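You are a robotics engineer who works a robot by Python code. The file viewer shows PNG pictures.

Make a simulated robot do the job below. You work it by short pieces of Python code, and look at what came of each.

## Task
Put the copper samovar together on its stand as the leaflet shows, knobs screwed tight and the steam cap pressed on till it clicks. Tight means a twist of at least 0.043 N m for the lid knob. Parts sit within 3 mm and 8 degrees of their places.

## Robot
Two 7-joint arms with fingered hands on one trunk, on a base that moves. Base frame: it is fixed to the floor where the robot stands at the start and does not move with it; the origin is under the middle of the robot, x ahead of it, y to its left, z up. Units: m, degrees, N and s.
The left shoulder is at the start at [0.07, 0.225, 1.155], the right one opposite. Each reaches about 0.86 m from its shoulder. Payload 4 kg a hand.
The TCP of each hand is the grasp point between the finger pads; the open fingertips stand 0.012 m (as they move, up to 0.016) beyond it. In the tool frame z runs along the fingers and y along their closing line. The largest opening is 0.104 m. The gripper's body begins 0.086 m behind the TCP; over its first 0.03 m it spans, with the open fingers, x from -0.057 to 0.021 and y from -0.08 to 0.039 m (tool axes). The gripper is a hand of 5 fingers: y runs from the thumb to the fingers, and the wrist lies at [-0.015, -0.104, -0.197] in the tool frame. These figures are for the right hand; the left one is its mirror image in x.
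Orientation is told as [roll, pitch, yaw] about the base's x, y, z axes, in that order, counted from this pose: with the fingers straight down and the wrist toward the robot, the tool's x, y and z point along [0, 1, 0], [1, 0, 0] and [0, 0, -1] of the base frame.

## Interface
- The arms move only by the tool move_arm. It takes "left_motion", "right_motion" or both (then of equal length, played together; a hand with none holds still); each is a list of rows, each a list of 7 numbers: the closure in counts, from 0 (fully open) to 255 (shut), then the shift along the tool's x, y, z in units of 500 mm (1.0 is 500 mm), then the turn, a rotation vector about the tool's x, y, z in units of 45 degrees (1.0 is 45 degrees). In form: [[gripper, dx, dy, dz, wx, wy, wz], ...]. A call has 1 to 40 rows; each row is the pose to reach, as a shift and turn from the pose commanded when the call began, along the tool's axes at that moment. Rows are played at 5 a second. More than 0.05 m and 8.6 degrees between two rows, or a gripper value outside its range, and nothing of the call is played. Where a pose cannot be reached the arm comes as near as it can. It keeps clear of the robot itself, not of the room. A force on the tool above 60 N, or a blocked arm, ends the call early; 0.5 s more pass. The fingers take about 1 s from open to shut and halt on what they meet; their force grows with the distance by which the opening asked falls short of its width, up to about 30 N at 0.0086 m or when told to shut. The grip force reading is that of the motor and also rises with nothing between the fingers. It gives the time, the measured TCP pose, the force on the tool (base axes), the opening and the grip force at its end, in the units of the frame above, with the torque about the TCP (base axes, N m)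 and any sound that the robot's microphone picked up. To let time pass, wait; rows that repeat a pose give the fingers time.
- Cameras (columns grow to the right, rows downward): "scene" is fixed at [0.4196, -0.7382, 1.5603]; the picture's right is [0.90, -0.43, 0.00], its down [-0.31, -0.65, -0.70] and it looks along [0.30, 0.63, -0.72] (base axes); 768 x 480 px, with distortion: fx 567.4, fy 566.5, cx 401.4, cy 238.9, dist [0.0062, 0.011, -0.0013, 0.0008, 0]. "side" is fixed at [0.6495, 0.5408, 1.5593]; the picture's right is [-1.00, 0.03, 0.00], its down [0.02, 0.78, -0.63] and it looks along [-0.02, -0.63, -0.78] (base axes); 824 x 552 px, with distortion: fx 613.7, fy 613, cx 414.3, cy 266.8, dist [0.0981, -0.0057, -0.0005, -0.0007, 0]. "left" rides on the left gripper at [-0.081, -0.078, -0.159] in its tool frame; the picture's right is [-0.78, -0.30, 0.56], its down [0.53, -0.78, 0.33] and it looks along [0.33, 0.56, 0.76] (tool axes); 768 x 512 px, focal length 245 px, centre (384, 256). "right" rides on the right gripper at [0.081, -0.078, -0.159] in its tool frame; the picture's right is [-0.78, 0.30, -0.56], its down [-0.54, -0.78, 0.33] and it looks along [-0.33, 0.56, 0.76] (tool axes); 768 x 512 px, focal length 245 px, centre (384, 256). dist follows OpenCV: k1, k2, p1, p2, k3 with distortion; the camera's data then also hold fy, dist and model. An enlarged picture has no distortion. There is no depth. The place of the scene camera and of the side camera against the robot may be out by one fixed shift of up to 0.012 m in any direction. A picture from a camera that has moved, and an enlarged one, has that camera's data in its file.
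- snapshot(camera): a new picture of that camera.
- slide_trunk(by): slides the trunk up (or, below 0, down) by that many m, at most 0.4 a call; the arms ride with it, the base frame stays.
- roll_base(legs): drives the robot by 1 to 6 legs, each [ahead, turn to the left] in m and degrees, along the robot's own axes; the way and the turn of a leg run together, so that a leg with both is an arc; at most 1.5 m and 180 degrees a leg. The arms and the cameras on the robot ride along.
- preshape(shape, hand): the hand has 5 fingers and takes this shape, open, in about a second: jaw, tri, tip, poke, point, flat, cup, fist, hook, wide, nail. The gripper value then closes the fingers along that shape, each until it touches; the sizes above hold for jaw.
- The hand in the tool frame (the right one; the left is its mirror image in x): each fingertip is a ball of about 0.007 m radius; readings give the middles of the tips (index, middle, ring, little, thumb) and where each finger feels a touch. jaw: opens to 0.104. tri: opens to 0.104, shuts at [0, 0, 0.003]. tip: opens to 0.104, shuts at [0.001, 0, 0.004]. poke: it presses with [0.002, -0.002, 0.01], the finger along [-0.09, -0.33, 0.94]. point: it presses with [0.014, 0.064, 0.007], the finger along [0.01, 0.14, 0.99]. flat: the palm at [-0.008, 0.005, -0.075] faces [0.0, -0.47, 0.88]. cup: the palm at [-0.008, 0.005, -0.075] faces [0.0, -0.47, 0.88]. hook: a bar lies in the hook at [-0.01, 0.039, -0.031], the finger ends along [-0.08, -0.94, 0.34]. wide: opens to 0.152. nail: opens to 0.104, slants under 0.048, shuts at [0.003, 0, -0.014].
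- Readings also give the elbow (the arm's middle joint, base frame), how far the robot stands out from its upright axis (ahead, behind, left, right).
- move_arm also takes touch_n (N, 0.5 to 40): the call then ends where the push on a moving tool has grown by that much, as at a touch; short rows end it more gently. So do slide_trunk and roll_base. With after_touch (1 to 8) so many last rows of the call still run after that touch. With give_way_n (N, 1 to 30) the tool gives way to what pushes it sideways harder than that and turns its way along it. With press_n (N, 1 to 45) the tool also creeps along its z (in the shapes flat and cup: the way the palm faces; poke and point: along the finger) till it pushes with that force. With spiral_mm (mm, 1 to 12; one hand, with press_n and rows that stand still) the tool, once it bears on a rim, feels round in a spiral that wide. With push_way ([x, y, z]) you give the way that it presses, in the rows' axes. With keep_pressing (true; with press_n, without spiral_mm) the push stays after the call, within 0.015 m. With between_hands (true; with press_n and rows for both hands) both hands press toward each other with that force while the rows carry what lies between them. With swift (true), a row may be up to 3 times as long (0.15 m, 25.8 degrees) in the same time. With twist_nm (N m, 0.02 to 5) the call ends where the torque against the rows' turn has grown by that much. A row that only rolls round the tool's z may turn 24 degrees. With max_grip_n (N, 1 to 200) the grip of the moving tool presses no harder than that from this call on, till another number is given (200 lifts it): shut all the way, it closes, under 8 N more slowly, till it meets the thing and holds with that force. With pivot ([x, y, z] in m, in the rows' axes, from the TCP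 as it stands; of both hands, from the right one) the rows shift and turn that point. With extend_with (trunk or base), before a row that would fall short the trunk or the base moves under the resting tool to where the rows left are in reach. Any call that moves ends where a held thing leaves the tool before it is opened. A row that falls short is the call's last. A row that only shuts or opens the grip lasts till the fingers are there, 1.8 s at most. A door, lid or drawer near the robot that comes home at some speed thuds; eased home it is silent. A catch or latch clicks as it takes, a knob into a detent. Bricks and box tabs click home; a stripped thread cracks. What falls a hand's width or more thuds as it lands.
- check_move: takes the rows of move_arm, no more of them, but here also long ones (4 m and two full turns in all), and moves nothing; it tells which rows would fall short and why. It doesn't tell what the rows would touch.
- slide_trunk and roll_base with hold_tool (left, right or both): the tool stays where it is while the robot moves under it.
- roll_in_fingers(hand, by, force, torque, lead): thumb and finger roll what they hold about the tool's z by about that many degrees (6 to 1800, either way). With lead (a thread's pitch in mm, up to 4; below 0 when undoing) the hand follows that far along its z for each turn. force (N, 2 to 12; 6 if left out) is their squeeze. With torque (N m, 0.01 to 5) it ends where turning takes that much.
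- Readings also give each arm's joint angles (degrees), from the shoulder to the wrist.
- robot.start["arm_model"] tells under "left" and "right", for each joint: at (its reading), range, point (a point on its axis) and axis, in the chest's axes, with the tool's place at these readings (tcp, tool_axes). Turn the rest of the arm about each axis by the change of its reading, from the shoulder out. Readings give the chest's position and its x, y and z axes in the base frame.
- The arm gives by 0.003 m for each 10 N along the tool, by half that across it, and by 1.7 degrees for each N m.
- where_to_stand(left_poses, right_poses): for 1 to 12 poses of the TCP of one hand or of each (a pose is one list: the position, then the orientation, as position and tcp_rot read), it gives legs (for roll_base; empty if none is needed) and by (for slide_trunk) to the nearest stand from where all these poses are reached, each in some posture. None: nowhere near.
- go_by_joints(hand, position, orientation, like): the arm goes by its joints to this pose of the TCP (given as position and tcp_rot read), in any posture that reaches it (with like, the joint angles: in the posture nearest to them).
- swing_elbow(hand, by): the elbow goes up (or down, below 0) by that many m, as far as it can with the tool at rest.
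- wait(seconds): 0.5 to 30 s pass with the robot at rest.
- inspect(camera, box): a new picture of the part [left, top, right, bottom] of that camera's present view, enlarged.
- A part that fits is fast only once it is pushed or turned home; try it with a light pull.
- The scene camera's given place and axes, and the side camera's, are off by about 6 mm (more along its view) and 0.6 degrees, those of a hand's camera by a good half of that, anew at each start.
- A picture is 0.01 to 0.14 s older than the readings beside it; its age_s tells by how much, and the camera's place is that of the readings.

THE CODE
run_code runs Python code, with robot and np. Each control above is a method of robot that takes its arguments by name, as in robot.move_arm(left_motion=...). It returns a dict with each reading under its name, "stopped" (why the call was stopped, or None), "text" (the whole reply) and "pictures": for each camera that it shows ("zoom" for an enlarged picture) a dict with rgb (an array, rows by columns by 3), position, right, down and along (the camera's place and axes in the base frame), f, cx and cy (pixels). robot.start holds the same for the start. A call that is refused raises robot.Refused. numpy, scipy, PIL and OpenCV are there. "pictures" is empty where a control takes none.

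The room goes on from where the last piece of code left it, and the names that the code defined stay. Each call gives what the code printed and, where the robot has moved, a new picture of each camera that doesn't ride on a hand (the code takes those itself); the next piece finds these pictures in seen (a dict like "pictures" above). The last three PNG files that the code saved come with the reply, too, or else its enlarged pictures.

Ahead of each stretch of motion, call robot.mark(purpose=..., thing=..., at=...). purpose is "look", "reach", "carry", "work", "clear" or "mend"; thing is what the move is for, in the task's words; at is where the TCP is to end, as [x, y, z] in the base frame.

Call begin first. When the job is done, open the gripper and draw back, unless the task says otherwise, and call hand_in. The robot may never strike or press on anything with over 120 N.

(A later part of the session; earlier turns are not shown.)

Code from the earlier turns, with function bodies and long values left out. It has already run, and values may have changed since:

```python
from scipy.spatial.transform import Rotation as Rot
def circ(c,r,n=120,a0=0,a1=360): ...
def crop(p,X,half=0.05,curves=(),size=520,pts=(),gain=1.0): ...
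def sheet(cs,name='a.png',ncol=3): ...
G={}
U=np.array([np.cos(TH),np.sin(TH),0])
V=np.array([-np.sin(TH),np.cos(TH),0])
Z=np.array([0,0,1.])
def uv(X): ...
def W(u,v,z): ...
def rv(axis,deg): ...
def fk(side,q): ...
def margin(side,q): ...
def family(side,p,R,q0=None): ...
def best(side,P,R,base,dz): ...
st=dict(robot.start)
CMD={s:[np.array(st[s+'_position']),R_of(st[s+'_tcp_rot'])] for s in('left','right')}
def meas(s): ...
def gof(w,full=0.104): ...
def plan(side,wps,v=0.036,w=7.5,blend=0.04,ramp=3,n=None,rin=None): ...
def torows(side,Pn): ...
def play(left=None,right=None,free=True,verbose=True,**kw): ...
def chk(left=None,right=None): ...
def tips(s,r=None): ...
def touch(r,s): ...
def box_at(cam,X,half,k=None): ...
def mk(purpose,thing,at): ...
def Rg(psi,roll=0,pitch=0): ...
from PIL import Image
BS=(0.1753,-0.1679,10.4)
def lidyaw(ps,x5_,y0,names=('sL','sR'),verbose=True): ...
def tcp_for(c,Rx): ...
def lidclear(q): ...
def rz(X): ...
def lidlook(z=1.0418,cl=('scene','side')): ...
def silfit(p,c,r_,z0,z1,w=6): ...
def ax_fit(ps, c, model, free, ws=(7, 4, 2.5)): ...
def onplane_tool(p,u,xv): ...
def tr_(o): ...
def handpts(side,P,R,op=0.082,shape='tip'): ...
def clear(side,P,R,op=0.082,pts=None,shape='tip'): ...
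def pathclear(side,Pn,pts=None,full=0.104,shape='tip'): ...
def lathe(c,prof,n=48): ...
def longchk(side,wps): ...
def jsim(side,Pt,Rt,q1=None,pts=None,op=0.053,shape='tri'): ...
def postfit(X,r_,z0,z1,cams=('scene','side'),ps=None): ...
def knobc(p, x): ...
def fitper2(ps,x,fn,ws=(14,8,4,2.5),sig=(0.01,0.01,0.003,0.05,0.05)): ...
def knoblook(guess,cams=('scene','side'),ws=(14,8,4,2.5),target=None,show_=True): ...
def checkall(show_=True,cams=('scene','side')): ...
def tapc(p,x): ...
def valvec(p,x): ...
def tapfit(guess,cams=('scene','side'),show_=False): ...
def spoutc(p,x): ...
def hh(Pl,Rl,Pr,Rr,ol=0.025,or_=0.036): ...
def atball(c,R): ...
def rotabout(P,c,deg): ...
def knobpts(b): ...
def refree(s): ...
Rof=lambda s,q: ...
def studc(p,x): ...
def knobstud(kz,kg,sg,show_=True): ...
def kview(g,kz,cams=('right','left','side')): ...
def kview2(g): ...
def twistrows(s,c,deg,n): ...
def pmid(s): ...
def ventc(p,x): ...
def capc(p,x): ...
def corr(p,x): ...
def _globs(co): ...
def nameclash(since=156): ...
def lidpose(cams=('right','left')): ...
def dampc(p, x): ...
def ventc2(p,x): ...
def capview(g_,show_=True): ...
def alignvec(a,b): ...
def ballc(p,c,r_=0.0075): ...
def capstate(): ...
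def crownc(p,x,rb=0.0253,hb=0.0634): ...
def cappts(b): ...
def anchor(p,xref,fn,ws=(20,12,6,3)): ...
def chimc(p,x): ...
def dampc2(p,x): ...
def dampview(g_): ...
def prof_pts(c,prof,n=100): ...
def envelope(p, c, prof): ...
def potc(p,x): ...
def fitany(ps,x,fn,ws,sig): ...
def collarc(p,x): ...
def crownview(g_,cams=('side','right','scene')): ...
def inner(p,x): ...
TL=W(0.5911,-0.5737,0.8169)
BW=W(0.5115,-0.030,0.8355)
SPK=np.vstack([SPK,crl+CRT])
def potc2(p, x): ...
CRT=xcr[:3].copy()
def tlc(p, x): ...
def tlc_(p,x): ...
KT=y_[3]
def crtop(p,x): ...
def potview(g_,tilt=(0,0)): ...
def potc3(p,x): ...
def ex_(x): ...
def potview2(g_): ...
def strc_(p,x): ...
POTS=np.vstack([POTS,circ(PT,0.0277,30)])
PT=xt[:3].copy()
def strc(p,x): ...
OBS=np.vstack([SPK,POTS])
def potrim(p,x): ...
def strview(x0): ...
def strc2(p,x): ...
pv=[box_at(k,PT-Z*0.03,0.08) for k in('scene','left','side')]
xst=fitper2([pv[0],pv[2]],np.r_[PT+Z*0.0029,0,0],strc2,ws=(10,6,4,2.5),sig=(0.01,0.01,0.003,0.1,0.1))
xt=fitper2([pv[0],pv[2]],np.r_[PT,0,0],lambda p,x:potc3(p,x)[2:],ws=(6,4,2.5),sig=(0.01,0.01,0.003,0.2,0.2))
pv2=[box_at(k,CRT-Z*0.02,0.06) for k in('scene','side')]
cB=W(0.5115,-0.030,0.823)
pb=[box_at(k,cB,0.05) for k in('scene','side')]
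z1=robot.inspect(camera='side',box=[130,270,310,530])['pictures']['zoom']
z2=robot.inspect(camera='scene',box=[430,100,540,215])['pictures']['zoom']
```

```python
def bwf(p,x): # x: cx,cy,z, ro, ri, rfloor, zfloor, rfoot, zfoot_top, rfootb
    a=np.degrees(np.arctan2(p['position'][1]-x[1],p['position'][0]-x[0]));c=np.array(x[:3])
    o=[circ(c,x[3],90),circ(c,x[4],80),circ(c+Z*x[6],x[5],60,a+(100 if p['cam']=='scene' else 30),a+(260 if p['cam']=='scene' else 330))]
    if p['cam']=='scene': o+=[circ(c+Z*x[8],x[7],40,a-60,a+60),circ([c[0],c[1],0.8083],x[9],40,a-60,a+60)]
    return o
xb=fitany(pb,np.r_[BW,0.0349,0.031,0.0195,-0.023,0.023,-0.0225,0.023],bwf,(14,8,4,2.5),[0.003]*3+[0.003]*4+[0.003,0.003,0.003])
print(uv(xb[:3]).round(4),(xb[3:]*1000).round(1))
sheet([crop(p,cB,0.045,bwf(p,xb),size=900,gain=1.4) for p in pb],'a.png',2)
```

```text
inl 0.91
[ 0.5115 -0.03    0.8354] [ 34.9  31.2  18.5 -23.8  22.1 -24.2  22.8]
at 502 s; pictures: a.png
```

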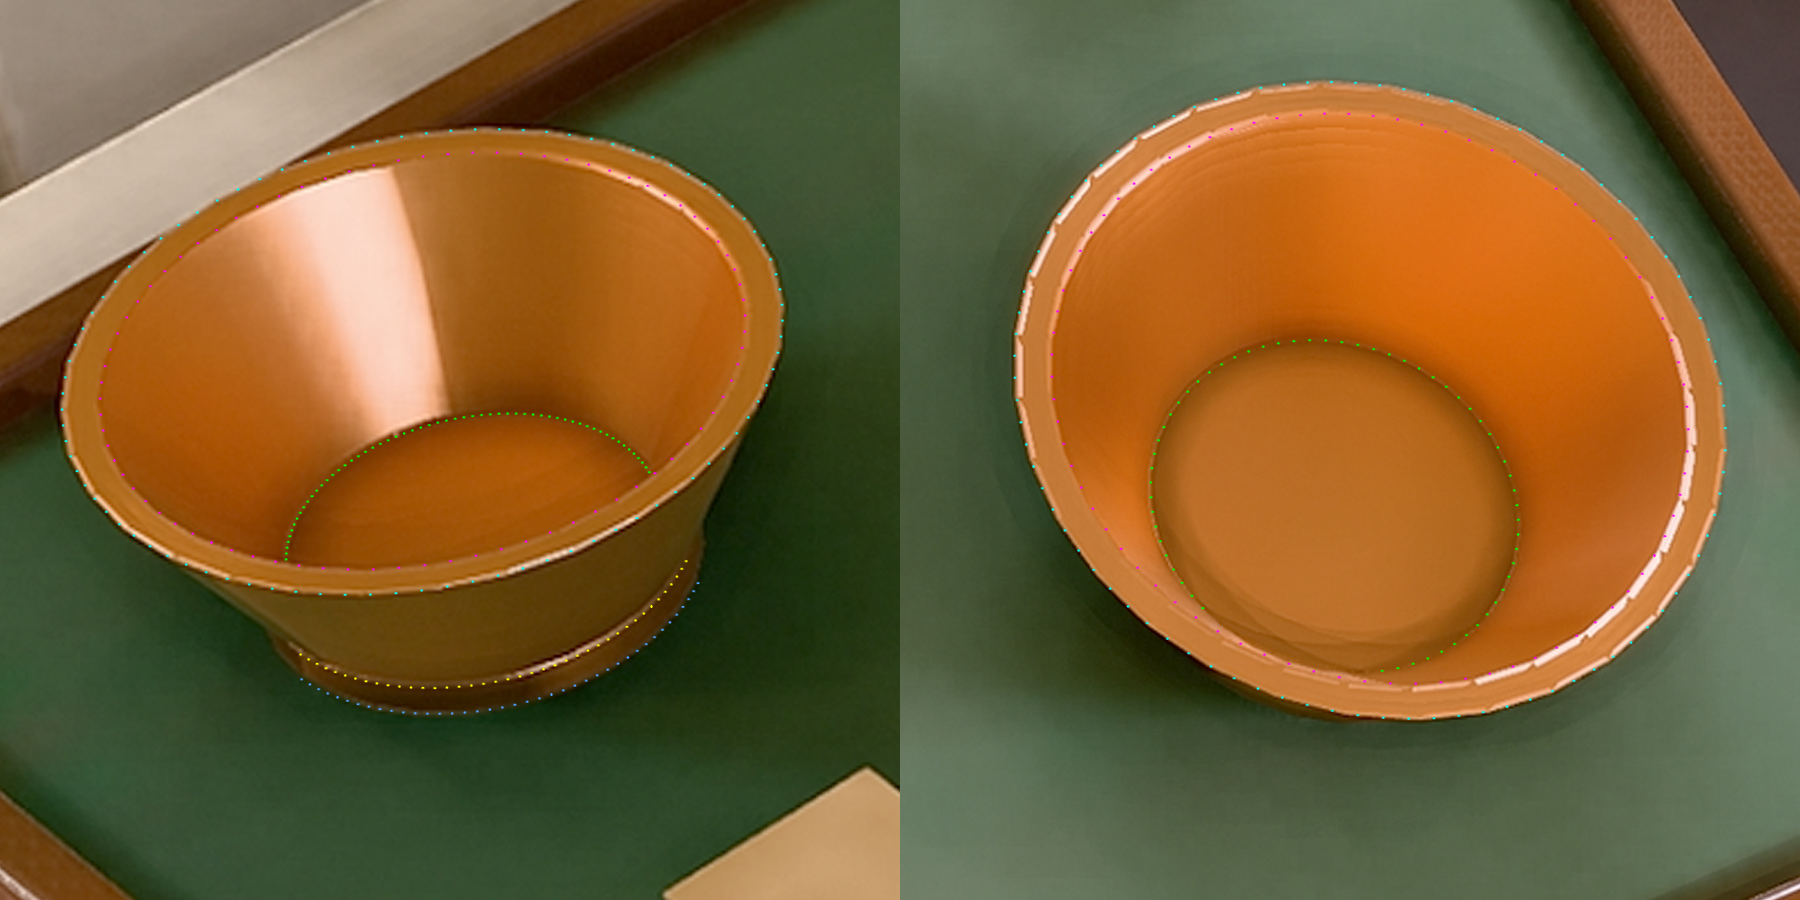

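```python
print(robot.start['arm_model']['left'] if False else [j['range'] for j in robot.start['arm_model']['left']['joints']] if isinstance(robot.start['arm_model']['left'],dict) and 'joints' in robot.start['arm_model']['left'] else robot.start['arm_model']['left'])
def bowlgrip(c,psi,pitch=-28,dep=0.008):
    R=Rg(psi,0,pitch);inw=Rg(psi)[:,1]
    cc=c-inw*(0.03305-dep*np.sin(np.radians(28)))-Z*dep*np.cos(np.radians(28))
    return atball(cc,R),R
BWD=W(0.5504,-0.3589,0.8354+0.0037)
dz=st['chest_position'][2]-1.155 if 'chest_position' in st else 0.147
print(dz,[k for k in st.keys()])
for psi in range(-135,61,15):
    o=[]
    for c in(BW,BWD):
        P,R=bowlgrip(c,psi);m,q,e=best('left',P,R,BS,0.147);o.append((round(float(m)),None if q is None else np.round(q).astype(int).tolist()))
    print(psi,o,clear('left',P,R,0.02,SPK,'tri'),clear('left',P,R,0.02,OBS,'tri'))
```

```text
{'at': [66.04, 39.79, -45.0, 133.58, 54.72, -115.17, 67.27], 'range': [[-66.0, 170.0], [-23.0, 147.0], [-147.0, 147.0], [2.0, 144.0], [-164.0, 164.0], [-115.0, 115.0], [-172.0, 172.0]], 'point': [[0.0698, 0.155, 0.0001], [0.0698, 0.225, 0.0001], [0.1393, 0.2884, -0.0308], [0.3156, 0.4253, -0.0936], [0.3377, 0.3443, -0.0372], [0.3427, 0.1683, 0.0788], [0.3758, 0.1683, 0.0349]], 'axis': [[0.0, -1.0, 0.0], [0.406, 0.0, 0.9139], [-0.7023, -0.6399, 0.312], [0.1265, -0.5434, -0.8299], [-0.0234, 0.8347, -0.5502], [-0.7365, -0.3866, -0.5552], [-0.6019, 0.0, 0.7985]], 'slides': [False, False, False, False, False, False, False], 'tcp': [0.4471, 0.1533, -0.1184], 'tool_axes': [[-0.0001, 1.0, 0.0], [1.0, 0.0001, 0.0002], [0.0002, 0.0, -1.0]]}
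0.147 ['stopped', 'text', 't', 'left_position', 'left_tcp_rot', 'left_force', 'left_torque', 'left_opening', 'left_gripper_force', 'left_shape', 'left_fingertips', 'left_joint angles', 'left_elbow', 'right_position', 'right_tcp_rot', 'right_force', 'right_torque', 'right_opening', 'right_gripper_force', 'right_shape', 'right_fingertips', 'right_joint angles', 'right_elbow', 'trunk travel left (down, up)', 'robot x, y, heading', 'stands out', 'chest position', 'chest axes', 'pictures', 'arm_model', "right joints allow a turn about the tool's z of", 'left_mean force', 'right_mean force', 'right_touch', 'stopped in row 5 (right hand)', 'stopped in row 6 (right hand)', "left joints allow a turn about the tool's z of", 'left_touch', 'stopped in row 7 (right hand)', 'stopped in row 6 (left hand)', 'stopped in row 5 (left hand)', 'stopped in row 9 (left hand)', 'fingers rolled', 'strokes', 'stopped in row 9 (right hand)', 'stopped in row 10 (left hand)', 'stopped in row 7 (left hand)', 'heard', 'stopped in row 17 (right hand)', 'stopped in row 11 (left hand)']
-135 [(23, [52, 47, -91, 53, 141, -92, -135]), (15, [54, -2, -64, 17, 115, -90, -121])] (-15.5, 76, [0.668, -0.29, 0.94]) (-15.5, 76, [0.668, -0.29, 0.94])
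-120 [(28, [30, 53, -57, 63, 130, -87, -123]), (38, [44, 15, -65, 51, 119, -70, -103])] (-13.6, 72, [0.616, -0.33, 0.92]) (-13.6, 72, [0.616, -0.33, 0.92])
-105 [(36, [11, 55, -36, 73, 128, -78, -115]), (47, [36, 24, -61, 69, 114, -52, -90])] (-0.6, 53, [0.616, -0.33, 0.92]) (-0.6, 53, [0.616, -0.33, 0.92])
-90 [(-28, [-94, 139, 0, 83, 59, 69, 2]), (56, [45, 33, -86, 83, -43, 20, 86])] (12.0, 5, [0.549, -0.358, 0.885]) (12.0, 5, [0.549, -0.358, 0.885])
-75 [(52, [7, 73, -59, 92, -5, 38, 43]), (51, [33, 35, -76, 93, 69, -8, -28])] (11.8, 5, [0.549, -0.358, 0.885]) (11.8, 5, [0.549, -0.358, 0.885])
-60 [(1, [68, 72, -142, 101, -116, -42, 171]), (45, [42, 34, -96, 99, -36, -26, 90])] (11.6, 29, [0.549, -0.358, 0.885]) (11.6, 29, [0.549, -0.358, 0.885])
-45 [(21, [47, 76, -122, 109, -94, -42, 151]), (42, [30, 30, -85, 102, -34, -42, 82])] (11.3, 29, [0.549, -0.358, 0.885]) (11.3, 29, [0.549, -0.358, 0.885])
-30 [(29, [-9, 72, -62, 115, -77, -40, 129]), (43, [14, 20, -70, 101, -41, -53, 74])] (11.0, 29, [0.549, -0.358, 0.885]) (11.0, 29, [0.549, -0.358, 0.885])
-15 [(25, [-5, 67, -69, 119, -63, -57, 118]), (36, [26, 14, -87, 96, -39, -79, 91])] (10.8, 29, [0.549, -0.358, 0.885]) (10.8, 29, [0.549, -0.358, 0.885])
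0 [(24, [2, 59, -77, 120, -53, -77, 114]), (26, [16, 3, -75, 87, -49, -86, 89])] (10.8, 29, [0.549, -0.358, 0.885]) (10.8, 29, [0.549, -0.358, 0.885])
15 [(25, [-40, 6, -12, 119, -67, -40, 77]), (16, [19, -7, -76, 76, -47, -99, 98])] (10.8, 29, [0.549, -0.358, 0.885]) (10.8, 29, [0.549, -0.358, 0.885])
30 [(29, [-31, 9, -23, 115, -70, -66, 86]), (6, [22, -17, -74, 60, -44, -107, 107])] (10.9, 29, [0.549, -0.358, 0.885]) (10.9, 29, [0.549, -0.358, 0.885])
45 [(26, [-23, 3, -26, 109, -73, -82, 89]), (-5, [38, -28, -90, 37, -9, -114, 128])] (11.1, 29, [0.549, -0.358, 0.885]) (11.1, 29, [0.549, -0.358, 0.885])
60 [(20, [-15, -3, -25, 102, -74, -95, 93]), (-99, None)] (11.4, 29, [0.549, -0.358, 0.885]) (11.4, 29, [0.549, -0.358, 0.885])
at 502 s; pictures: none, as the robot has not moved
```

```python
Rb=rv(Z,BS[2]);cch=np.array([BS[0],BS[1],1.155+0.147])
def fam(side,P,R):
    F=family(side,Rb.T@(P-cch),Rb.T@R);return [(q,margin(side,q).min(),uv(cch+Rb@fk(side,q)[2][3])) for q in F]
for psi in(-45,-30,-15,0):
    for nm,c in(('pick',BW),('place',BWD)):
        P,R=bowlgrip(c,psi);F=[f for f in fam('left',P,R) if f[1]>5 and f[0][5]<0]
        F.sort(key=lambda f:f[2][2])
        print(psi,nm)
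        for f in F[::max(1,len(F)//5)]: print('    ',np.round(f[0]).astype(int),round(f[1]),f[2].round(2))
print(st['chest position'],st['trunk travel left (down, up)'])
```

```text
-45 pick
     [ -28   69  -32  109 -121  -20  164] 8 [0.23 0.29 1.18]
     [ -14   74  -50  109 -109  -26  157] 15 [0.26 0.3  1.2 ]
     [   3   77  -70  109 -103  -31  154] 18 [0.29 0.29 1.21]
     [ 21  77 -91 109 -99 -35 152] 20 [0.31 0.29 1.22]
     [  39   77 -112  109  -96  -39  151] 21 [0.33 0.29 1.22]
     [  56   74 -132  109  -92  -45  151] 15 [0.35 0.28 1.23]
-45 place
     [-10   5 -30 102   5 -26  -7] 28 [0.18 0.01 0.97]
     [-14  -4 -22 102  17 -28 -29] 19 [ 0.15 -0.03  0.98]
     [-17 -14 -13 102  27 -33 -50] 9 [ 0.12 -0.08  0.99]
     [ 23  29 -77 102 -33 -39  74] 42 [0.36 0.1  1.03]
     [  51   27 -112  102  -34  -54  104] 35 [0.46 0.07 1.11]
-30 pick
     [-44  44  -7 115 -87  -6 118] 22 [0.11 0.24 1.12]
     [-38  59 -22 115 -83 -22 123] 28 [0.17 0.28 1.15]
     [-25  68 -41 115 -80 -33 127] 29 [0.23 0.29 1.17]
     [ -9  72 -62 115 -77 -40 129] 29 [0.27 0.29 1.19]
     [  9  74 -82 115 -76 -46 131] 29 [0.29 0.29 1.19]
     [  27   74 -103  115  -74  -51  133] 29 [0.32 0.28 1.2 ]
     [  44   71 -124  115  -72  -57  135] 23 [0.35 0.27 1.21]
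-30 place
     [ -9   5 -41 101 -40 -34  42] 28 [0.18 0.01 0.97]
     [  1  14 -54 101 -42 -43  60] 37 [0.24 0.04 0.98]
     [-18  -9 -26 101 -26 -24  12] 14 [ 0.12 -0.06  0.99]
     [-21 -17 -20 101 -13 -21 -10] 6 [ 0.1  -0.09  1.  ]
     [ 36  23 -96 101 -34 -66  94] 43 [0.41 0.06 1.05]
     [  56   16 -122  101  -24  -77  114] 25 [0.48 0.01 1.11]
-15 pick
     [-45  17   3 119   0  -8  15] 21 [0.03 0.12 1.06]
     [-45  24  -2 119 -37 -11  56] 21 [0.04 0.15 1.07]
     [-42  41 -15 119 -63 -26  94] 24 [0.1  0.22 1.1 ]
     [-21  62 -48 119 -64 -50 113] 25 [0.22 0.28 1.14]
     [ 12  68 -89 119 -61 -64 122] 25 [0.3  0.27 1.16]
     [  46   63 -130  119  -55  -77  131] 17 [0.38 0.25 1.18]
-15 place
     [ -1   5 -55  96 -56 -56  70] 28 [ 0.22 -0.    0.97]
     [-12  -6 -40  96 -63 -42  59] 17 [ 0.15 -0.05  0.98]
     [ 19  13 -79  96 -44 -74  85] 36 [0.33 0.02 0.99]
     [  39   13 -103   96  -29  -87  103] 28 [ 0.42 -0.    1.05]
     [  58    4 -126   96  -10  -94  123] 21 [ 0.48 -0.06  1.12]
0 pick
     [-44  -4   6 120 -17 -12  19] 19 [0.   0.   1.05]
     [-44   8  -2 120 -50 -19  60] 22 [0.01 0.07 1.05]
     [-38  35 -23 120 -62 -44  91] 24 [0.1  0.19 1.07]
     [-14  55 -57 120 -57 -68 108] 24 [0.23 0.25 1.1 ]
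     [ 19  59 -97 120 -50 -84 120] 24 [0.32 0.24 1.13]
     [  50   51 -135  120  -39  -98  135] 12 [0.42 0.2  1.15]
0 place
     [  3  -2 -60  87 -62 -74  81] 21 [ 0.24 -0.05  0.97]
     [ -8 -11 -46  87 -74 -60  75] 12 [ 0.17 -0.08  0.98]
     [ 22   4 -83  87 -42 -91  94] 24 [ 0.34 -0.04  1.  ]
     [  41    3 -105   87  -20 -101  111] 14 [ 0.42 -0.06  1.05]
     [  58   -5 -126   87    4 -104  131] 11 [ 0.47 -0.11  1.12]
[0.1737, -0.1679, 1.3047] [-0.801, 0.139]
at 502 s; pictures: none, as the robot has not moved
```

```python
ST=xst[:3].copy()
pr,Rr=meas('right');lin_=Rr.T@(TL-pr);print('lid in hand',(lin_*1000).round(1))
Rl2=CMD['right'][1]
for psi in(20,35,50):
    print(psi,best('right',ST+Z*0.03,Rg(psi),BS,0.147))
LT=ST+Z*(0.003+0.0055+0.004)   # lid rim-top centre while hovering
pR=LT-Rl2@lin_
Pb,Rbw=bowlgrip(BW,-15);Pb=Pb+Rbw[:,1]*0.0009
pL0,RL0=CMD['left'];pR0=CMD['right'][0]
Lpre=Pb-Rbw[:,2]*0.03
wl=[(pL0+Z*0.032-U*0.004+V*0.002,None,None),(W(0.585,-0.245,1.15),None,None),(Pb-Rbw[:,2]*0.09+Z*0.02,Rbw,gof(0.022)),(Lpre,Rbw,gof(0.022))]
wr=[(pR0+Z*0.05,None,None),(W(0.60,-0.545,1.12),None,None),(pR+Z*0.022-V*0.045-U*0.015,None,None),(pR+Z*0.014,None,None),(pR,None,None)]
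PL=plan('left',wl,v=0.036,w=6,blend=0.03);PR=plan('right',wr,v=0.032,blend=0.05,ramp=4)
print(len(PL),len(PR))
N=max(len(PL),len(PR))
PL=plan('left',wl,v=0.036,w=6,blend=0.03,n=N);PR=plan('right',wr,v=0.032,blend=0.05,ramp=4,n=N)
STP=np.vstack([circ(ST,0.028,40),circ(ST,0.019,30)]);ALL=np.vstack([SPK,POTS,STP])
for a,b in zip(PL,PR):
    Ra,Rb_=Rof('left',a),Rof('right',b)
    lid=np.vstack([circ(b[:3]+Rb_@lin_-Z*0.003,0.026,30),circ(b[:3]+Rb_@lin_-Z*0.0085,0.018,30)])
    dl=np.linalg.norm(lid[:,None]-ALL[None],axis=2).min()
    print(uv(a[:3]).round(3),round(a[6]),uv(b[:3]).round(3),'hh',hh(a[:3],Ra,b[:3],Rb_,0.076,0.012),'L',clear('left',a[:3],Ra,max(0.104*(1-a[6]/255),0.02),ALL,'tri')[0],'R',clear('right',b[:3],Rb_,0.012,ALL)[0],'lid',round(dl*1000),'q',np.round(best('left',a[:3],Ra,BS,0.147)[1]).astype(int))
print(chk(left=PL,right=PR)['text'])
```

```text
lid in hand [ 1.2  0.9 17. ]
20 (np.float64(47.27240129508432), array([ 98.5813,  28.8104, -93.7229,  96.7276,  73.3598, -60.5927,  42.8521]), array([ 0.6008, -0.4625,  1.3454]))
35 (np.float64(50.89640226660977), array([ 96.9856,  30.093 , -92.048 ,  93.1036,  84.0986, -55.8981,  20.2458]), array([ 0.5999, -0.4694,  1.3374]))
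50 (np.float64(52.68729808192731), array([ 95.5986,  29.6873, -90.5578,  87.5767,  97.217 , -55.4909,  -4.0531]), array([ 0.6012, -0.467 ,  1.3309]))
20 20
[ 0.664 -0.358  1.14 ] 69 [ 0.591 -0.574  0.84 ] hh 252 L 12.8 R 89.2 lid 170 q [ 94  16 -87  86  73 -74  34]
[ 0.659 -0.352  1.155] 69 [ 0.591 -0.574  0.853] hh 256 L 20.6 R 84.4 lid 164 q [101  17 -94  88  80 -69  36]
[ 0.645 -0.333  1.161] 69 [ 0.592 -0.573  0.871] hh 255 L 24.2 R 77.8 lid 149 q [102  21 -93  94  79 -71  38]
[ 0.626 -0.305  1.157] 69 [ 0.592 -0.572  0.896] hh 253 L 20.7 R 72.1 lid 130 q [101  27 -92 102  77 -72  40]
[ 0.607 -0.277  1.154] 69 [ 0.593 -0.569  0.927] hh 252 L 28.4 R 71.2 lid 107 q [ 92  31 -82 109  72 -80  40]
[ 0.588 -0.249  1.147] 71 [ 0.594 -0.565  0.957] hh 253 L 52.4 R 70.5 lid 87 q [ 91  37 -80 117  71 -81  42]
[ 0.572 -0.224  1.131] 80 [ 0.595 -0.561  0.988] hh 260 L 69.7 R 76.8 lid 74 q [ 87  42 -80 125  65 -81  47]
[ 0.558 -0.202  1.11 ] 93 [ 0.596 -0.557  1.019] hh 269 L 91.1 R 84.8 lid 73 q [ 59  41 -54 133  50 -95  41]
[ 0.544 -0.179  1.088] 106 [ 0.597 -0.554  1.049] hh 281 L 114.8 R 98.2 lid 84 q [ 52  47 -54 139  43 -91  45]
[ 0.531 -0.156  1.067] 119 [ 0.599 -0.549  1.08 ] hh 304 L 130.7 R 110.0 lid 102 q [ 70  60 -82 145  36 -77  62]
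[ 0.517 -0.134  1.046] 132 [ 0.603 -0.538  1.108] hh 328 L 143.7 R 102.8 lid 109 q [ 35  61 -55 149  24 -79  54]
[ 0.503 -0.111  1.025] 145 [ 0.611 -0.516  1.128] hh 349 L 162.0 R 88.8 lid 84 q [ 44  71 -76 152   8 -71  69]
[ 0.489 -0.088  1.004] 157 [ 0.621 -0.489  1.139] hh 368 L 185.1 R 66.9 lid 57 q [ 34  77 -80 152  -9 -66  78]
[ 0.475 -0.066  0.982] 170 [ 0.631 -0.462  1.149] hh 390 L 211.5 R 47.5 lid 35 q [ 16  80 -73 150 -27 -63  88]
[ 0.461 -0.043  0.961] 183 [ 0.641 -0.434  1.158] hh 408 L 240.0 R 41.3 lid 27 q [ 10  82 -78 147 -44 -64 101]
[ 0.448 -0.021  0.938] 195 [ 0.652 -0.406  1.165] hh 425 L 267.9 R 38.4 lid 22 q [ -5  82 -72 142 -57 -65 111]
[ 0.451 -0.014  0.906] 201 [ 0.66  -0.383  1.166] hh 430 L 275.3 R 37.0 lid 23 q [-15  77 -62 135 -62 -63 115]
[ 0.46  -0.016  0.882] 201 [ 0.666 -0.366  1.162] hh 423 L 271.0 R 32.8 lid 18 q [ -6  74 -71 130 -62 -63 116]
[ 0.466 -0.018  0.867] 201 [ 0.668 -0.357  1.154] hh 418 L 269.4 R 24.8 lid 10 q [ -5  72 -70 126 -62 -61 117]
[ 0.469 -0.019  0.859] 201 [ 0.669 -0.357  1.148] hh 417 L 268.9 R 18.8 lid 4 q [ -5  71 -70 125 -62 -60 117]
check 20 rows: left hand would fall short: row 10, 11, 12, 13, 14, 15, 16, 17, 18, 19, 20 (row 10: joint 4 at its end (1 is at the shoulder); short by 0.006 m and 1.0 degrees; another posture of the arm reaches the last pose; with extend_with the robot looks for a place from which the rows are in reach)
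left fingertips at the last pose, as now bent (base frame): [[0.485, 0.151, 0.876], [0.483, 0.169, 0.876], [0.409, 0.177, 0.905], [0.403, 0.188, 0.91], [0.404, 0.151, 0.835]]
right fingertips at the last pose, as now bent (base frame): [[0.757, -0.075, 1.144], [0.758, -0.09, 1.207], [0.771, -0.101, 1.214], [0.781, -0.108, 1.218], [0.746, -0.094, 1.145]]
left hand would fall short: row 10, 11, 12, 13, 14, 15, 16, 17, 18, 19, 20 (row 10: joint 4 at its end (1 is at the shoulder); short by 0.006 m and 1.0 degrees; another posture of the arm reaches the last pose; with extend_with the robot looks for a place from which the rows are in reach)
left fingertips at the last pose, as now bent (base frame): [[0.485, 0.151, 0.876], [0.483, 0.169, 0.876], [0.409, 0.177, 0.905], [0.403, 0.188, 0.91], [0.404, 0.151, 0.835]]
right fingertips at the last pose, as now bent (base frame): [[0.757, -0.075, 1.144], [0.758, -0.09, 1.207], [0.771, -0.101, 1.214], [0.781, -0.108, 1.218], [0.746, -0.094, 1.145]]
at 502 s; pictures: scene, side
```

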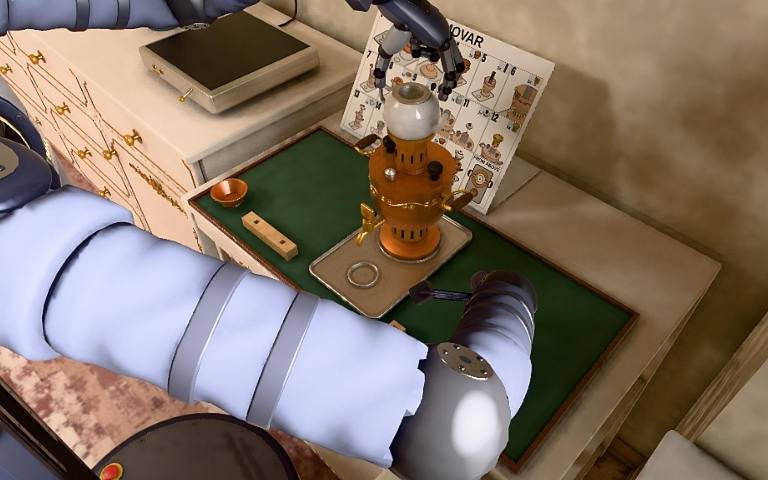

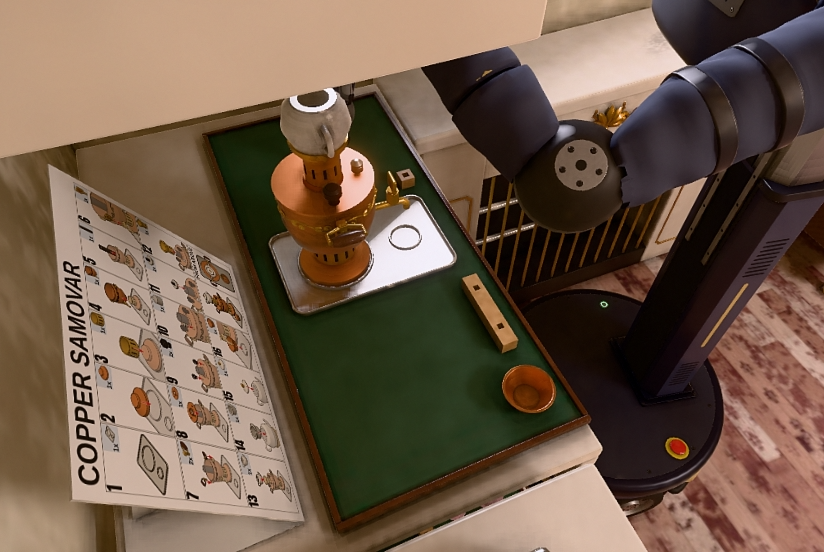

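```python
wl=[(pL0+Z*0.032-U*0.002+V*0.002,None,None),(W(0.62,-0.245,1.15),None,None),(W(0.555,-0.12,0.965),None,None),(Pb-Rbw[:,2]*0.06+Z*0.005,Rbw,gof(0.022)),(Lpre,Rbw,gof(0.022))]
```

```text
at 502 s; pictures: none, as the robot has not moved
```

```python
def slerp(Ra,Rb_,t): return Ra@Rot.from_rotvec(t*Rot.from_matrix(Ra.T@Rb_).as_rotvec()).as_matrix()
wl=[(pL0+Z*0.032-U*0.002+V*0.002,None,None),(W(0.62,-0.245,1.15),slerp(RL0,Rbw,0.1),None),(W(0.555,-0.12,0.965),slerp(RL0,Rbw,0.6),gof(0.045)),(Pb-Rbw[:,2]*0.06+Z*0.005,Rbw,gof(0.022)),(Lpre,Rbw,gof(0.022))]
PL=plan('left',wl,v=0.036,w=6,blend=[0.02,0.05,0.06,0.025]);N=max(len(PL),20)
PL=plan('left',wl,v=0.036,w=6,blend=[0.02,0.05,0.06,0.025],n=N);PR=plan('right',wr,v=0.032,blend=0.05,ramp=4,n=N)
for a,b in zip(PL,PR):
    Ra,Rb_=Rof('left',a),Rof('right',b)
    print(uv(a[:3]).round(3),round(a[6]),'hh',hh(a[:3],Ra,b[:3],Rb_,0.076,0.012),'L',clear('left',a[:3],Ra,max(0.104*(1-a[6]/255),0.02),np.vstack([ALL,OBS]),'tri')[0],'q',np.round(best('left',a[:3],Ra,BS,0.147)[1]).astype(int))
c_=robot.check_move(left_motion=torows('left',PL),right_motion=torows('right',PR));print(c_['text'])
```

```text
[ 0.665 -0.358  1.14 ] 69 hh 252 L 13.1 q [ 94  16 -87  86  73 -74  34]
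[ 0.663 -0.354  1.156] 69 hh 256 L 22.7 q [ 95  17 -86  87  74 -75  34]
[ 0.654 -0.333  1.161] 69 hh 258 L 24.8 q [102  21 -93  93  78 -70  37]
[ 0.643 -0.303  1.157] 69 hh 259 L 22.2 q [101  27 -92 100  76 -71  40]
[ 0.631 -0.273  1.152] 69 hh 262 L 22.9 q [ 92  33 -82 108  69 -78  40]
[ 0.619 -0.245  1.138] 74 hh 266 L 32.4 q [ 89  38 -81 115  65 -77  43]
[ 0.608 -0.223  1.117] 82 hh 261 L 41.0 q [ 85  44 -81 121  59 -76  47]
[ 0.599 -0.205  1.091] 93 hh 257 L 55.4 q [ 80  48 -82 127  51 -74  51]
[ 0.59  -0.187  1.065] 104 hh 266 L 72.3 q [ 75  52 -84 131  42 -72  56]
[ 0.581 -0.17   1.038] 114 hh 285 L 77.0 q [ 44  51 -57 134  31 -78  45]
[ 0.572 -0.152  1.012] 125 hh 308 L 81.3 q [ 37  56 -58 136  22 -73  50]
[ 0.561 -0.134  0.987] 136 hh 327 L 97.8 q [ 56  64 -88 138  10 -64  70]
[ 0.546 -0.114  0.965] 148 hh 344 L 121.9 q [ 22  64 -60 139   1 -62  64]
[ 0.529 -0.093  0.947] 159 hh 362 L 150.4 q [ 32  70 -81 139 -15 -60  82]
[ 0.509 -0.072  0.931] 170 hh 376 L 182.3 q [  7  72 -63 138 -27 -57  86]
[ 0.489 -0.051  0.916] 182 hh 392 L 215.6 q [  1  74 -66 137 -42 -58  98]
[ 0.469 -0.03   0.901] 193 hh 411 L 249.6 q [ -3  75 -69 134 -54 -61 109]
[ 0.461 -0.018  0.882] 200 hh 421 L 268.6 q [ -5  74 -71 130 -61 -62 116]
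[ 0.465 -0.018  0.866] 201 hh 419 L 269.7 q [ -6  72 -70 126 -62 -61 117]
[ 0.469 -0.019  0.859] 201 hh 417 L 268.9 q [ -5  71 -70 125 -62 -60 117]
every row is in reach
left fingertips at the last pose, as now bent (base frame): [[0.485, 0.151, 0.876], [0.483, 0.169, 0.876], [0.409, 0.177, 0.905], [0.403, 0.188, 0.91], [0.404, 0.151, 0.835]]
right fingertips at the last pose, as now bent (base frame): [[0.757, -0.075, 1.144], [0.758, -0.09, 1.207], [0.771, -0.101, 1.214], [0.781, -0.108, 1.218], [0.746, -0.094, 1.145]]
at 502 s; pictures: scene, side
```

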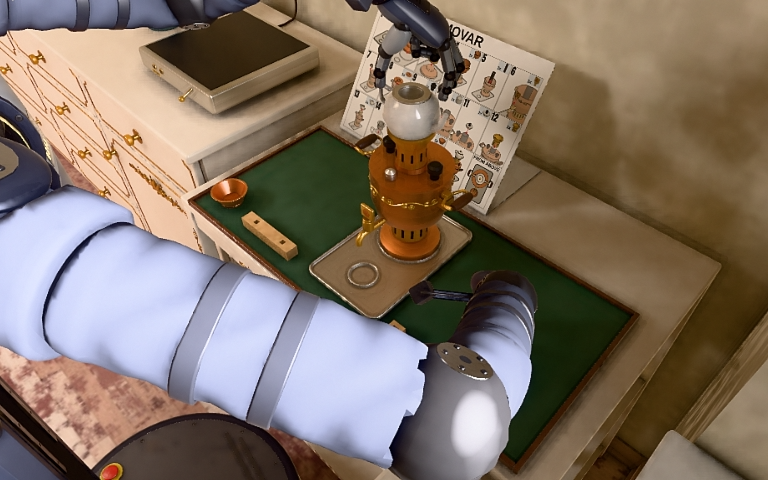

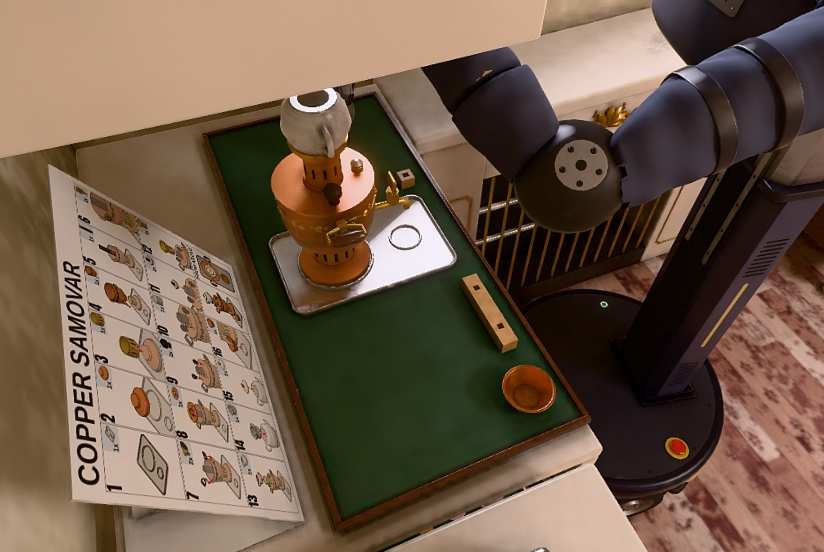

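```python
pR=pR+Z*0.002;LT=LT+Z*0.002
wr=[(pR0+Z*0.05,None,None),(W(0.60,-0.545,1.12),None,None),(pR+Z*0.022-V*0.045-U*0.015,None,None),(pR+Z*0.014,None,None),(pR,None,None)]
PR=plan('right',wr,v=0.032,blend=0.05,ramp=4,n=N)
mk('carry','teapot lid',pR)
r=play(left=PL,right=PR)
touch(r,'right')
pv=[box_at(k,ST+Z*0.005,0.06) for k in('scene','right','side')]
sheet([crop(p,ST+Z*0.005,0.05,tlc(p,np.r_[LT,0,0])+strc2(p,np.r_[ST,0,0])[:1],size=620,gain=1.4) for p in pv],'a.png',3)
```

```text
left meas-target mm(uvz) [ 0.  -1.2 -0.5] deg [-0.09  0.02 -0.15]
right meas-target mm(uvz) [-0.1  0.8 -0.4] deg [-0.05  0.01  0.13]
t 506.3 stopped: None
  left uv [ 0.4687 -0.0197  0.8581] rot [-0.1, -28.0, 6.6] F [-0.6, 0.9, 0.6] T [-0.01, 0.0, 0.02] open 0.0229 gf 0.1 q [-15.5, 68.2, -58.3, 123.5, -63.3, -56.5, 115.3] elb [0.25 0.29 1.17]
  right uv [ 0.6685 -0.3558  1.1496] rot [0.0, 0.0, 56.9] F [-0.2, -0.2, -0.4] T [0.01, -0.02, 0.01] open 0.0058 gf 10.0 q [101.0, 29.6, -98.1, 92.9, 87.5, -51.5, 20.0] elb [ 0.38 -0.65  1.36]
  >> ["left joints allow a turn about the tool's z of: [70.0, -160.0]", "right joints allow a turn about the tool's z of: [160.0, -100.0]"]
   right_fingertips: [[0.0007, 0.0094, 0.0038], [-0.0082, -0.0023, -0.0584], [-0.0248, -0.0045, -0.0666], [-0.0372, -0.0054, -0.07], [0.0006, -0.0133, 0.0024]]
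   right_touch: [[0.0014, 0.0053, 0.0047], -, -, -, [0.0008, -0.0081, 0.0042]]
at 506 s; pictures: scene, side, a.png
```

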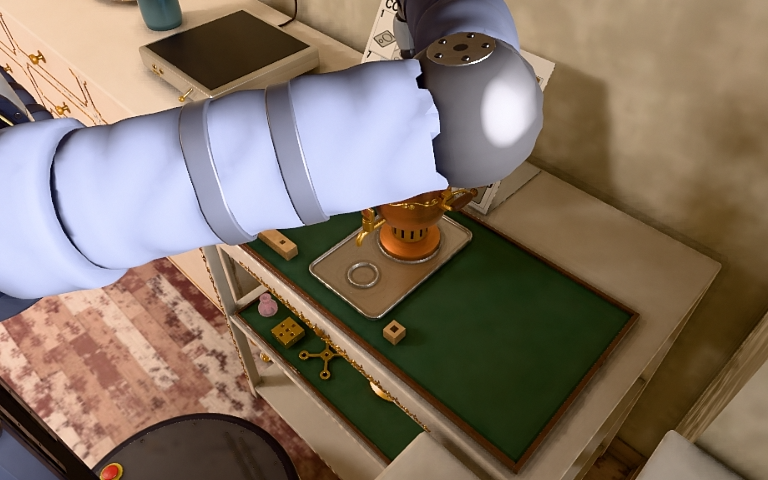

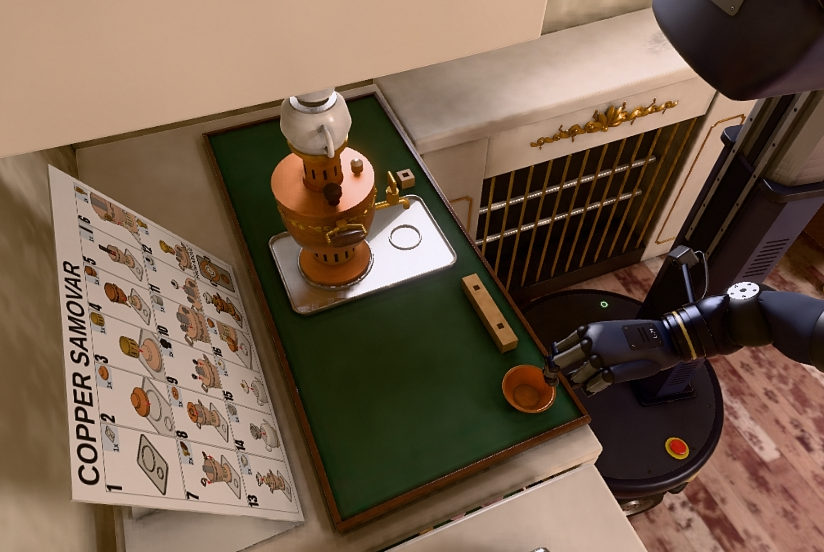

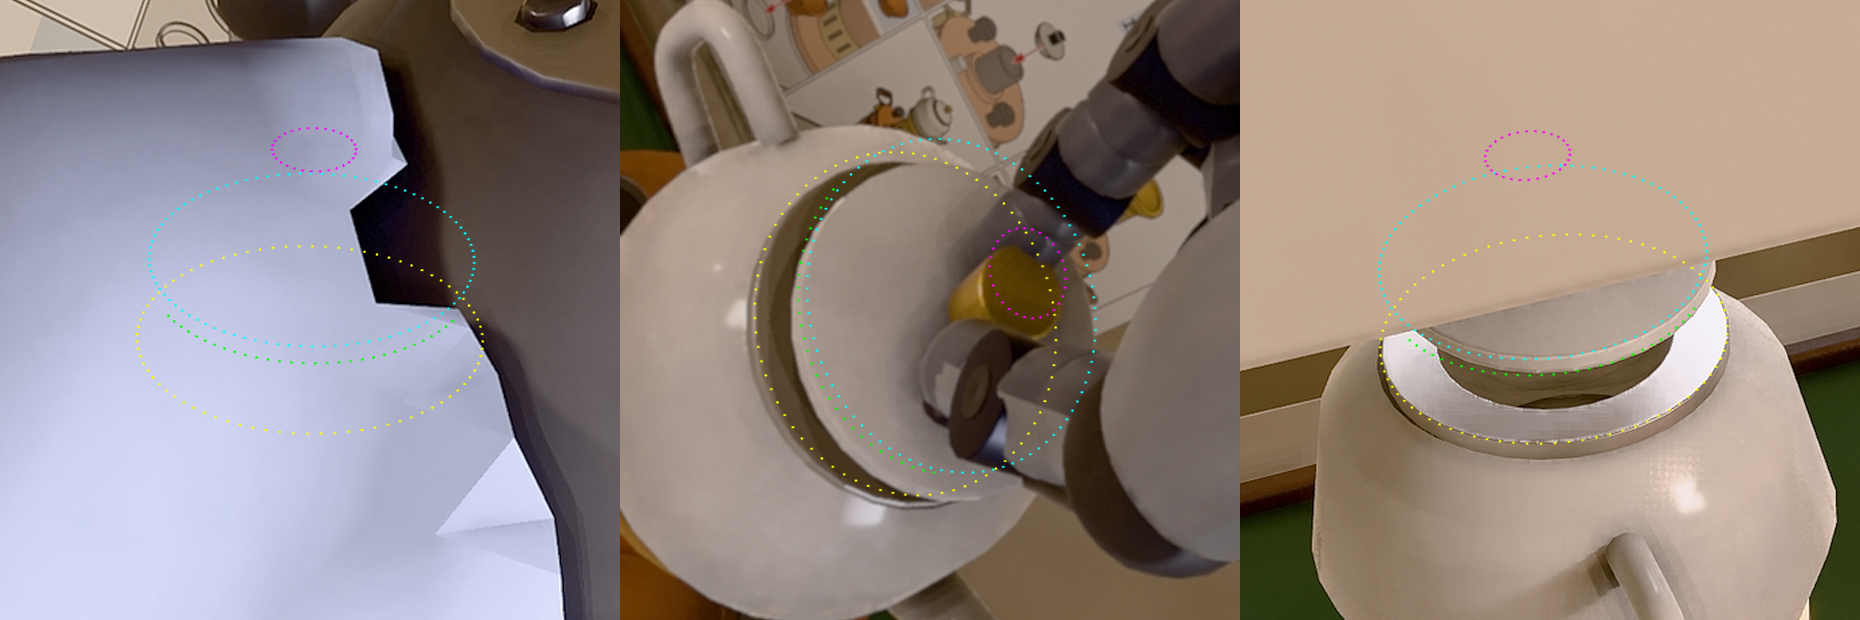

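```python
def azof(p,x): return np.degrees(np.arctan2(p['position'][1]-x[1],p['position'][0]-x[0]))
def stref(p,x):
    a=azof(p,x);return [circ(x[:3],0.028,50,a-70,a+70),circ(x[:3]+(PT-ST)-Z*0.0341,0.0436,40,a-40,a+40)]
def tlc2(p,x):
    a=azof(p,x);R=Rot.from_rotvec([x[3],x[4],0]).as_matrix()
    if p['cam']=='side': o=[circ([0,0,0],0.026,50,a-85,a+45),circ([0,0,-0.003],0.026,40,a-75,a+35)]
    else: o=[circ([0,0,0],0.026,60,a-100,a+75),circ([0,0,-0.003],0.026,40,a-60,a+60),circ([0,0,KT],0.0066,24,a-150,a+50),circ([0,0,0],0.026,10,a+165,a+195)]
    return [P@R.T+x[:3] for P in o]
pvr=anchor(pv[1],np.r_[ST,0,0],stref,ws=(24,14,6,3))
xl=fitper2([pvr,pv[2]],np.r_[LT-U*0.002,0,0],tlc2,ws=(14,8,5,3,2.5),sig=(0.01,0.01,0.003,0.1,0.1))
print('off',(uv(xl[:3]-ST)*1000).round(1))
sheet([crop(p,ST+Z*0.005,0.045,tlc2(p,xl)+stref(p,np.r_[ST,0,0]),size=900,gain=1.4) for p in (pvr,pv[2])],'a.png',2)
```

```text
fit [ 0.6669 -0.3562  1.1185] tilt [0. 0.] inl 0.74
fit [ 0.6676 -0.3566  1.1334] tilt [-3.9 -1. ] inl 0.78
off [-1.1 -1.6 14.9]
at 506 s; pictures: a.png
```

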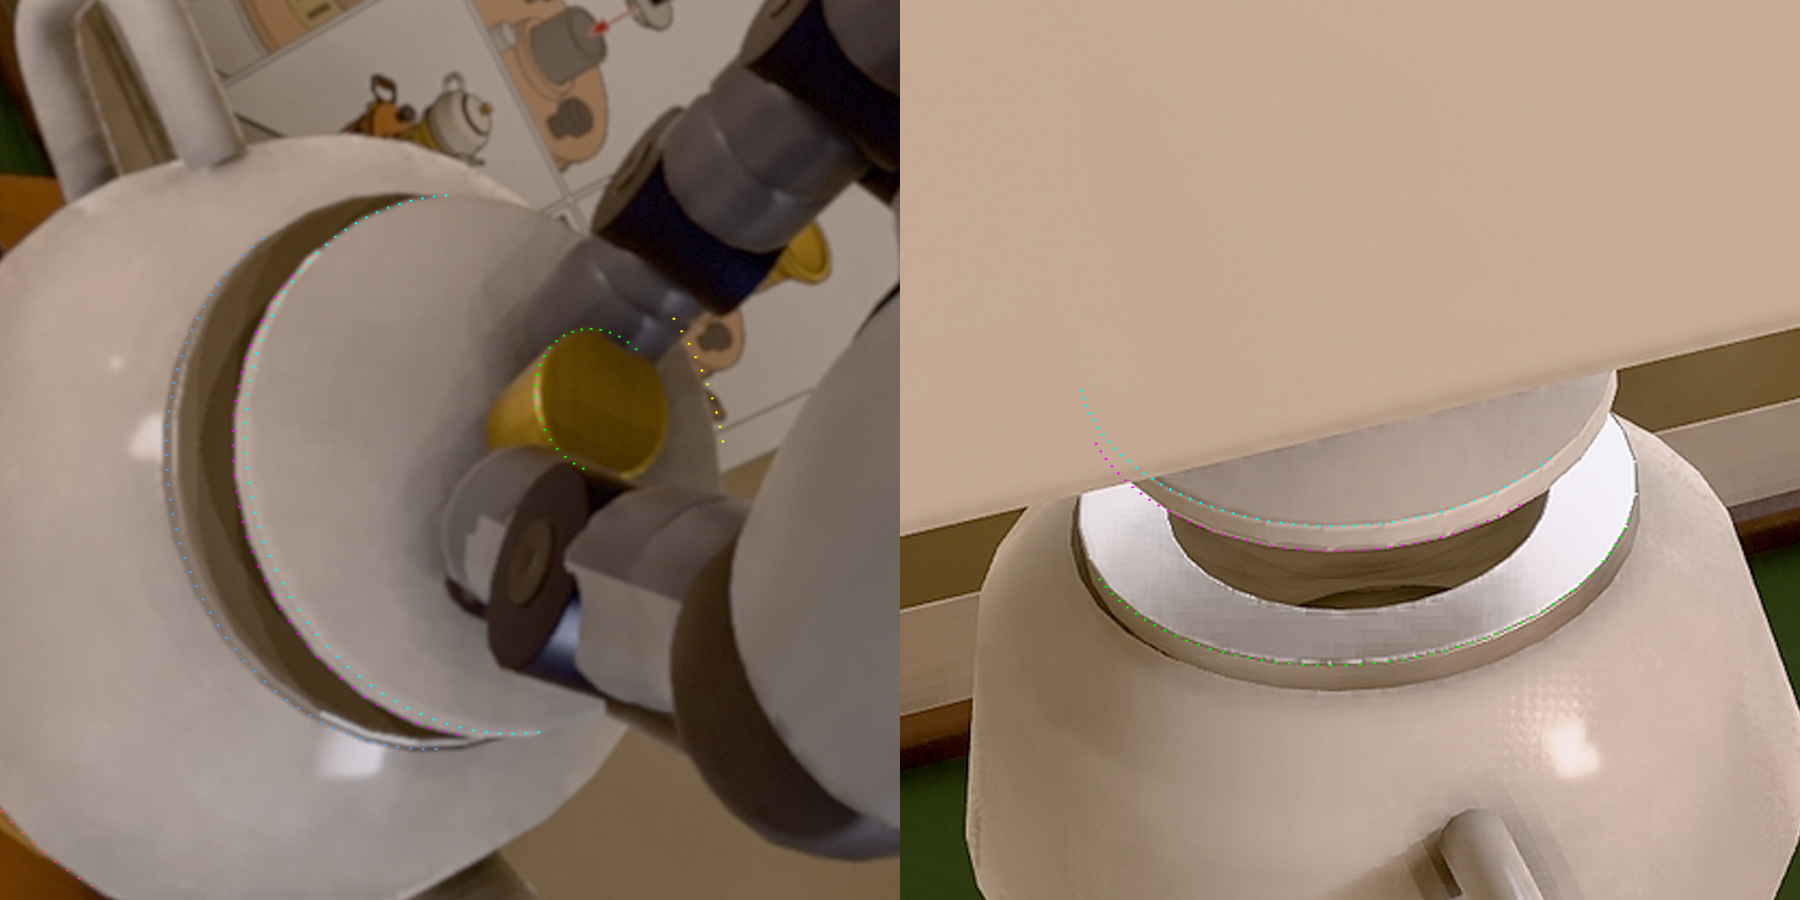

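```python
pz=box_at('right',ST+Z*0.003,0.04)
def stref(p,x):
    a=azof(p,x);return [circ(x[:3],0.028,50,a-70,a+70),circ(x[:3]-Z*0.0029,0.028,50,a-70,a+70),circ(x[:3]+(PT-ST),0.0277,40,a-60,a+60),circ(x[:3]+(PT-ST)-Z*0.0341,0.0436,40,a-60,a+60)]
q2=dict(pz);q2['position']=pz['position']+(pvr['position']-pv[1]['position'])
sheet([crop(pz,ST+Z*0.003,0.04,[],size=950,gain=1.5),crop(q2,ST+Z*0.003,0.04,stref(q2,np.r_[ST,0,0]),size=950,gain=1.5)],'a.png',2)
pw=box_at('right',ST-Z*0.02,0.08);q3=dict(pw);q3['position']=pw['position']+(pvr['position']-pv[1]['position'])
sheet([crop(q3,ST-Z*0.02,0.07,stref(q3,np.r_[ST,0,0]),size=950,gain=1.5)],'b.png',1)
print(uv(pz['position']-ST))
```

```text
[-0.115   0.0173  0.1929]
at 506 s; pictures: a.png, b.png
```

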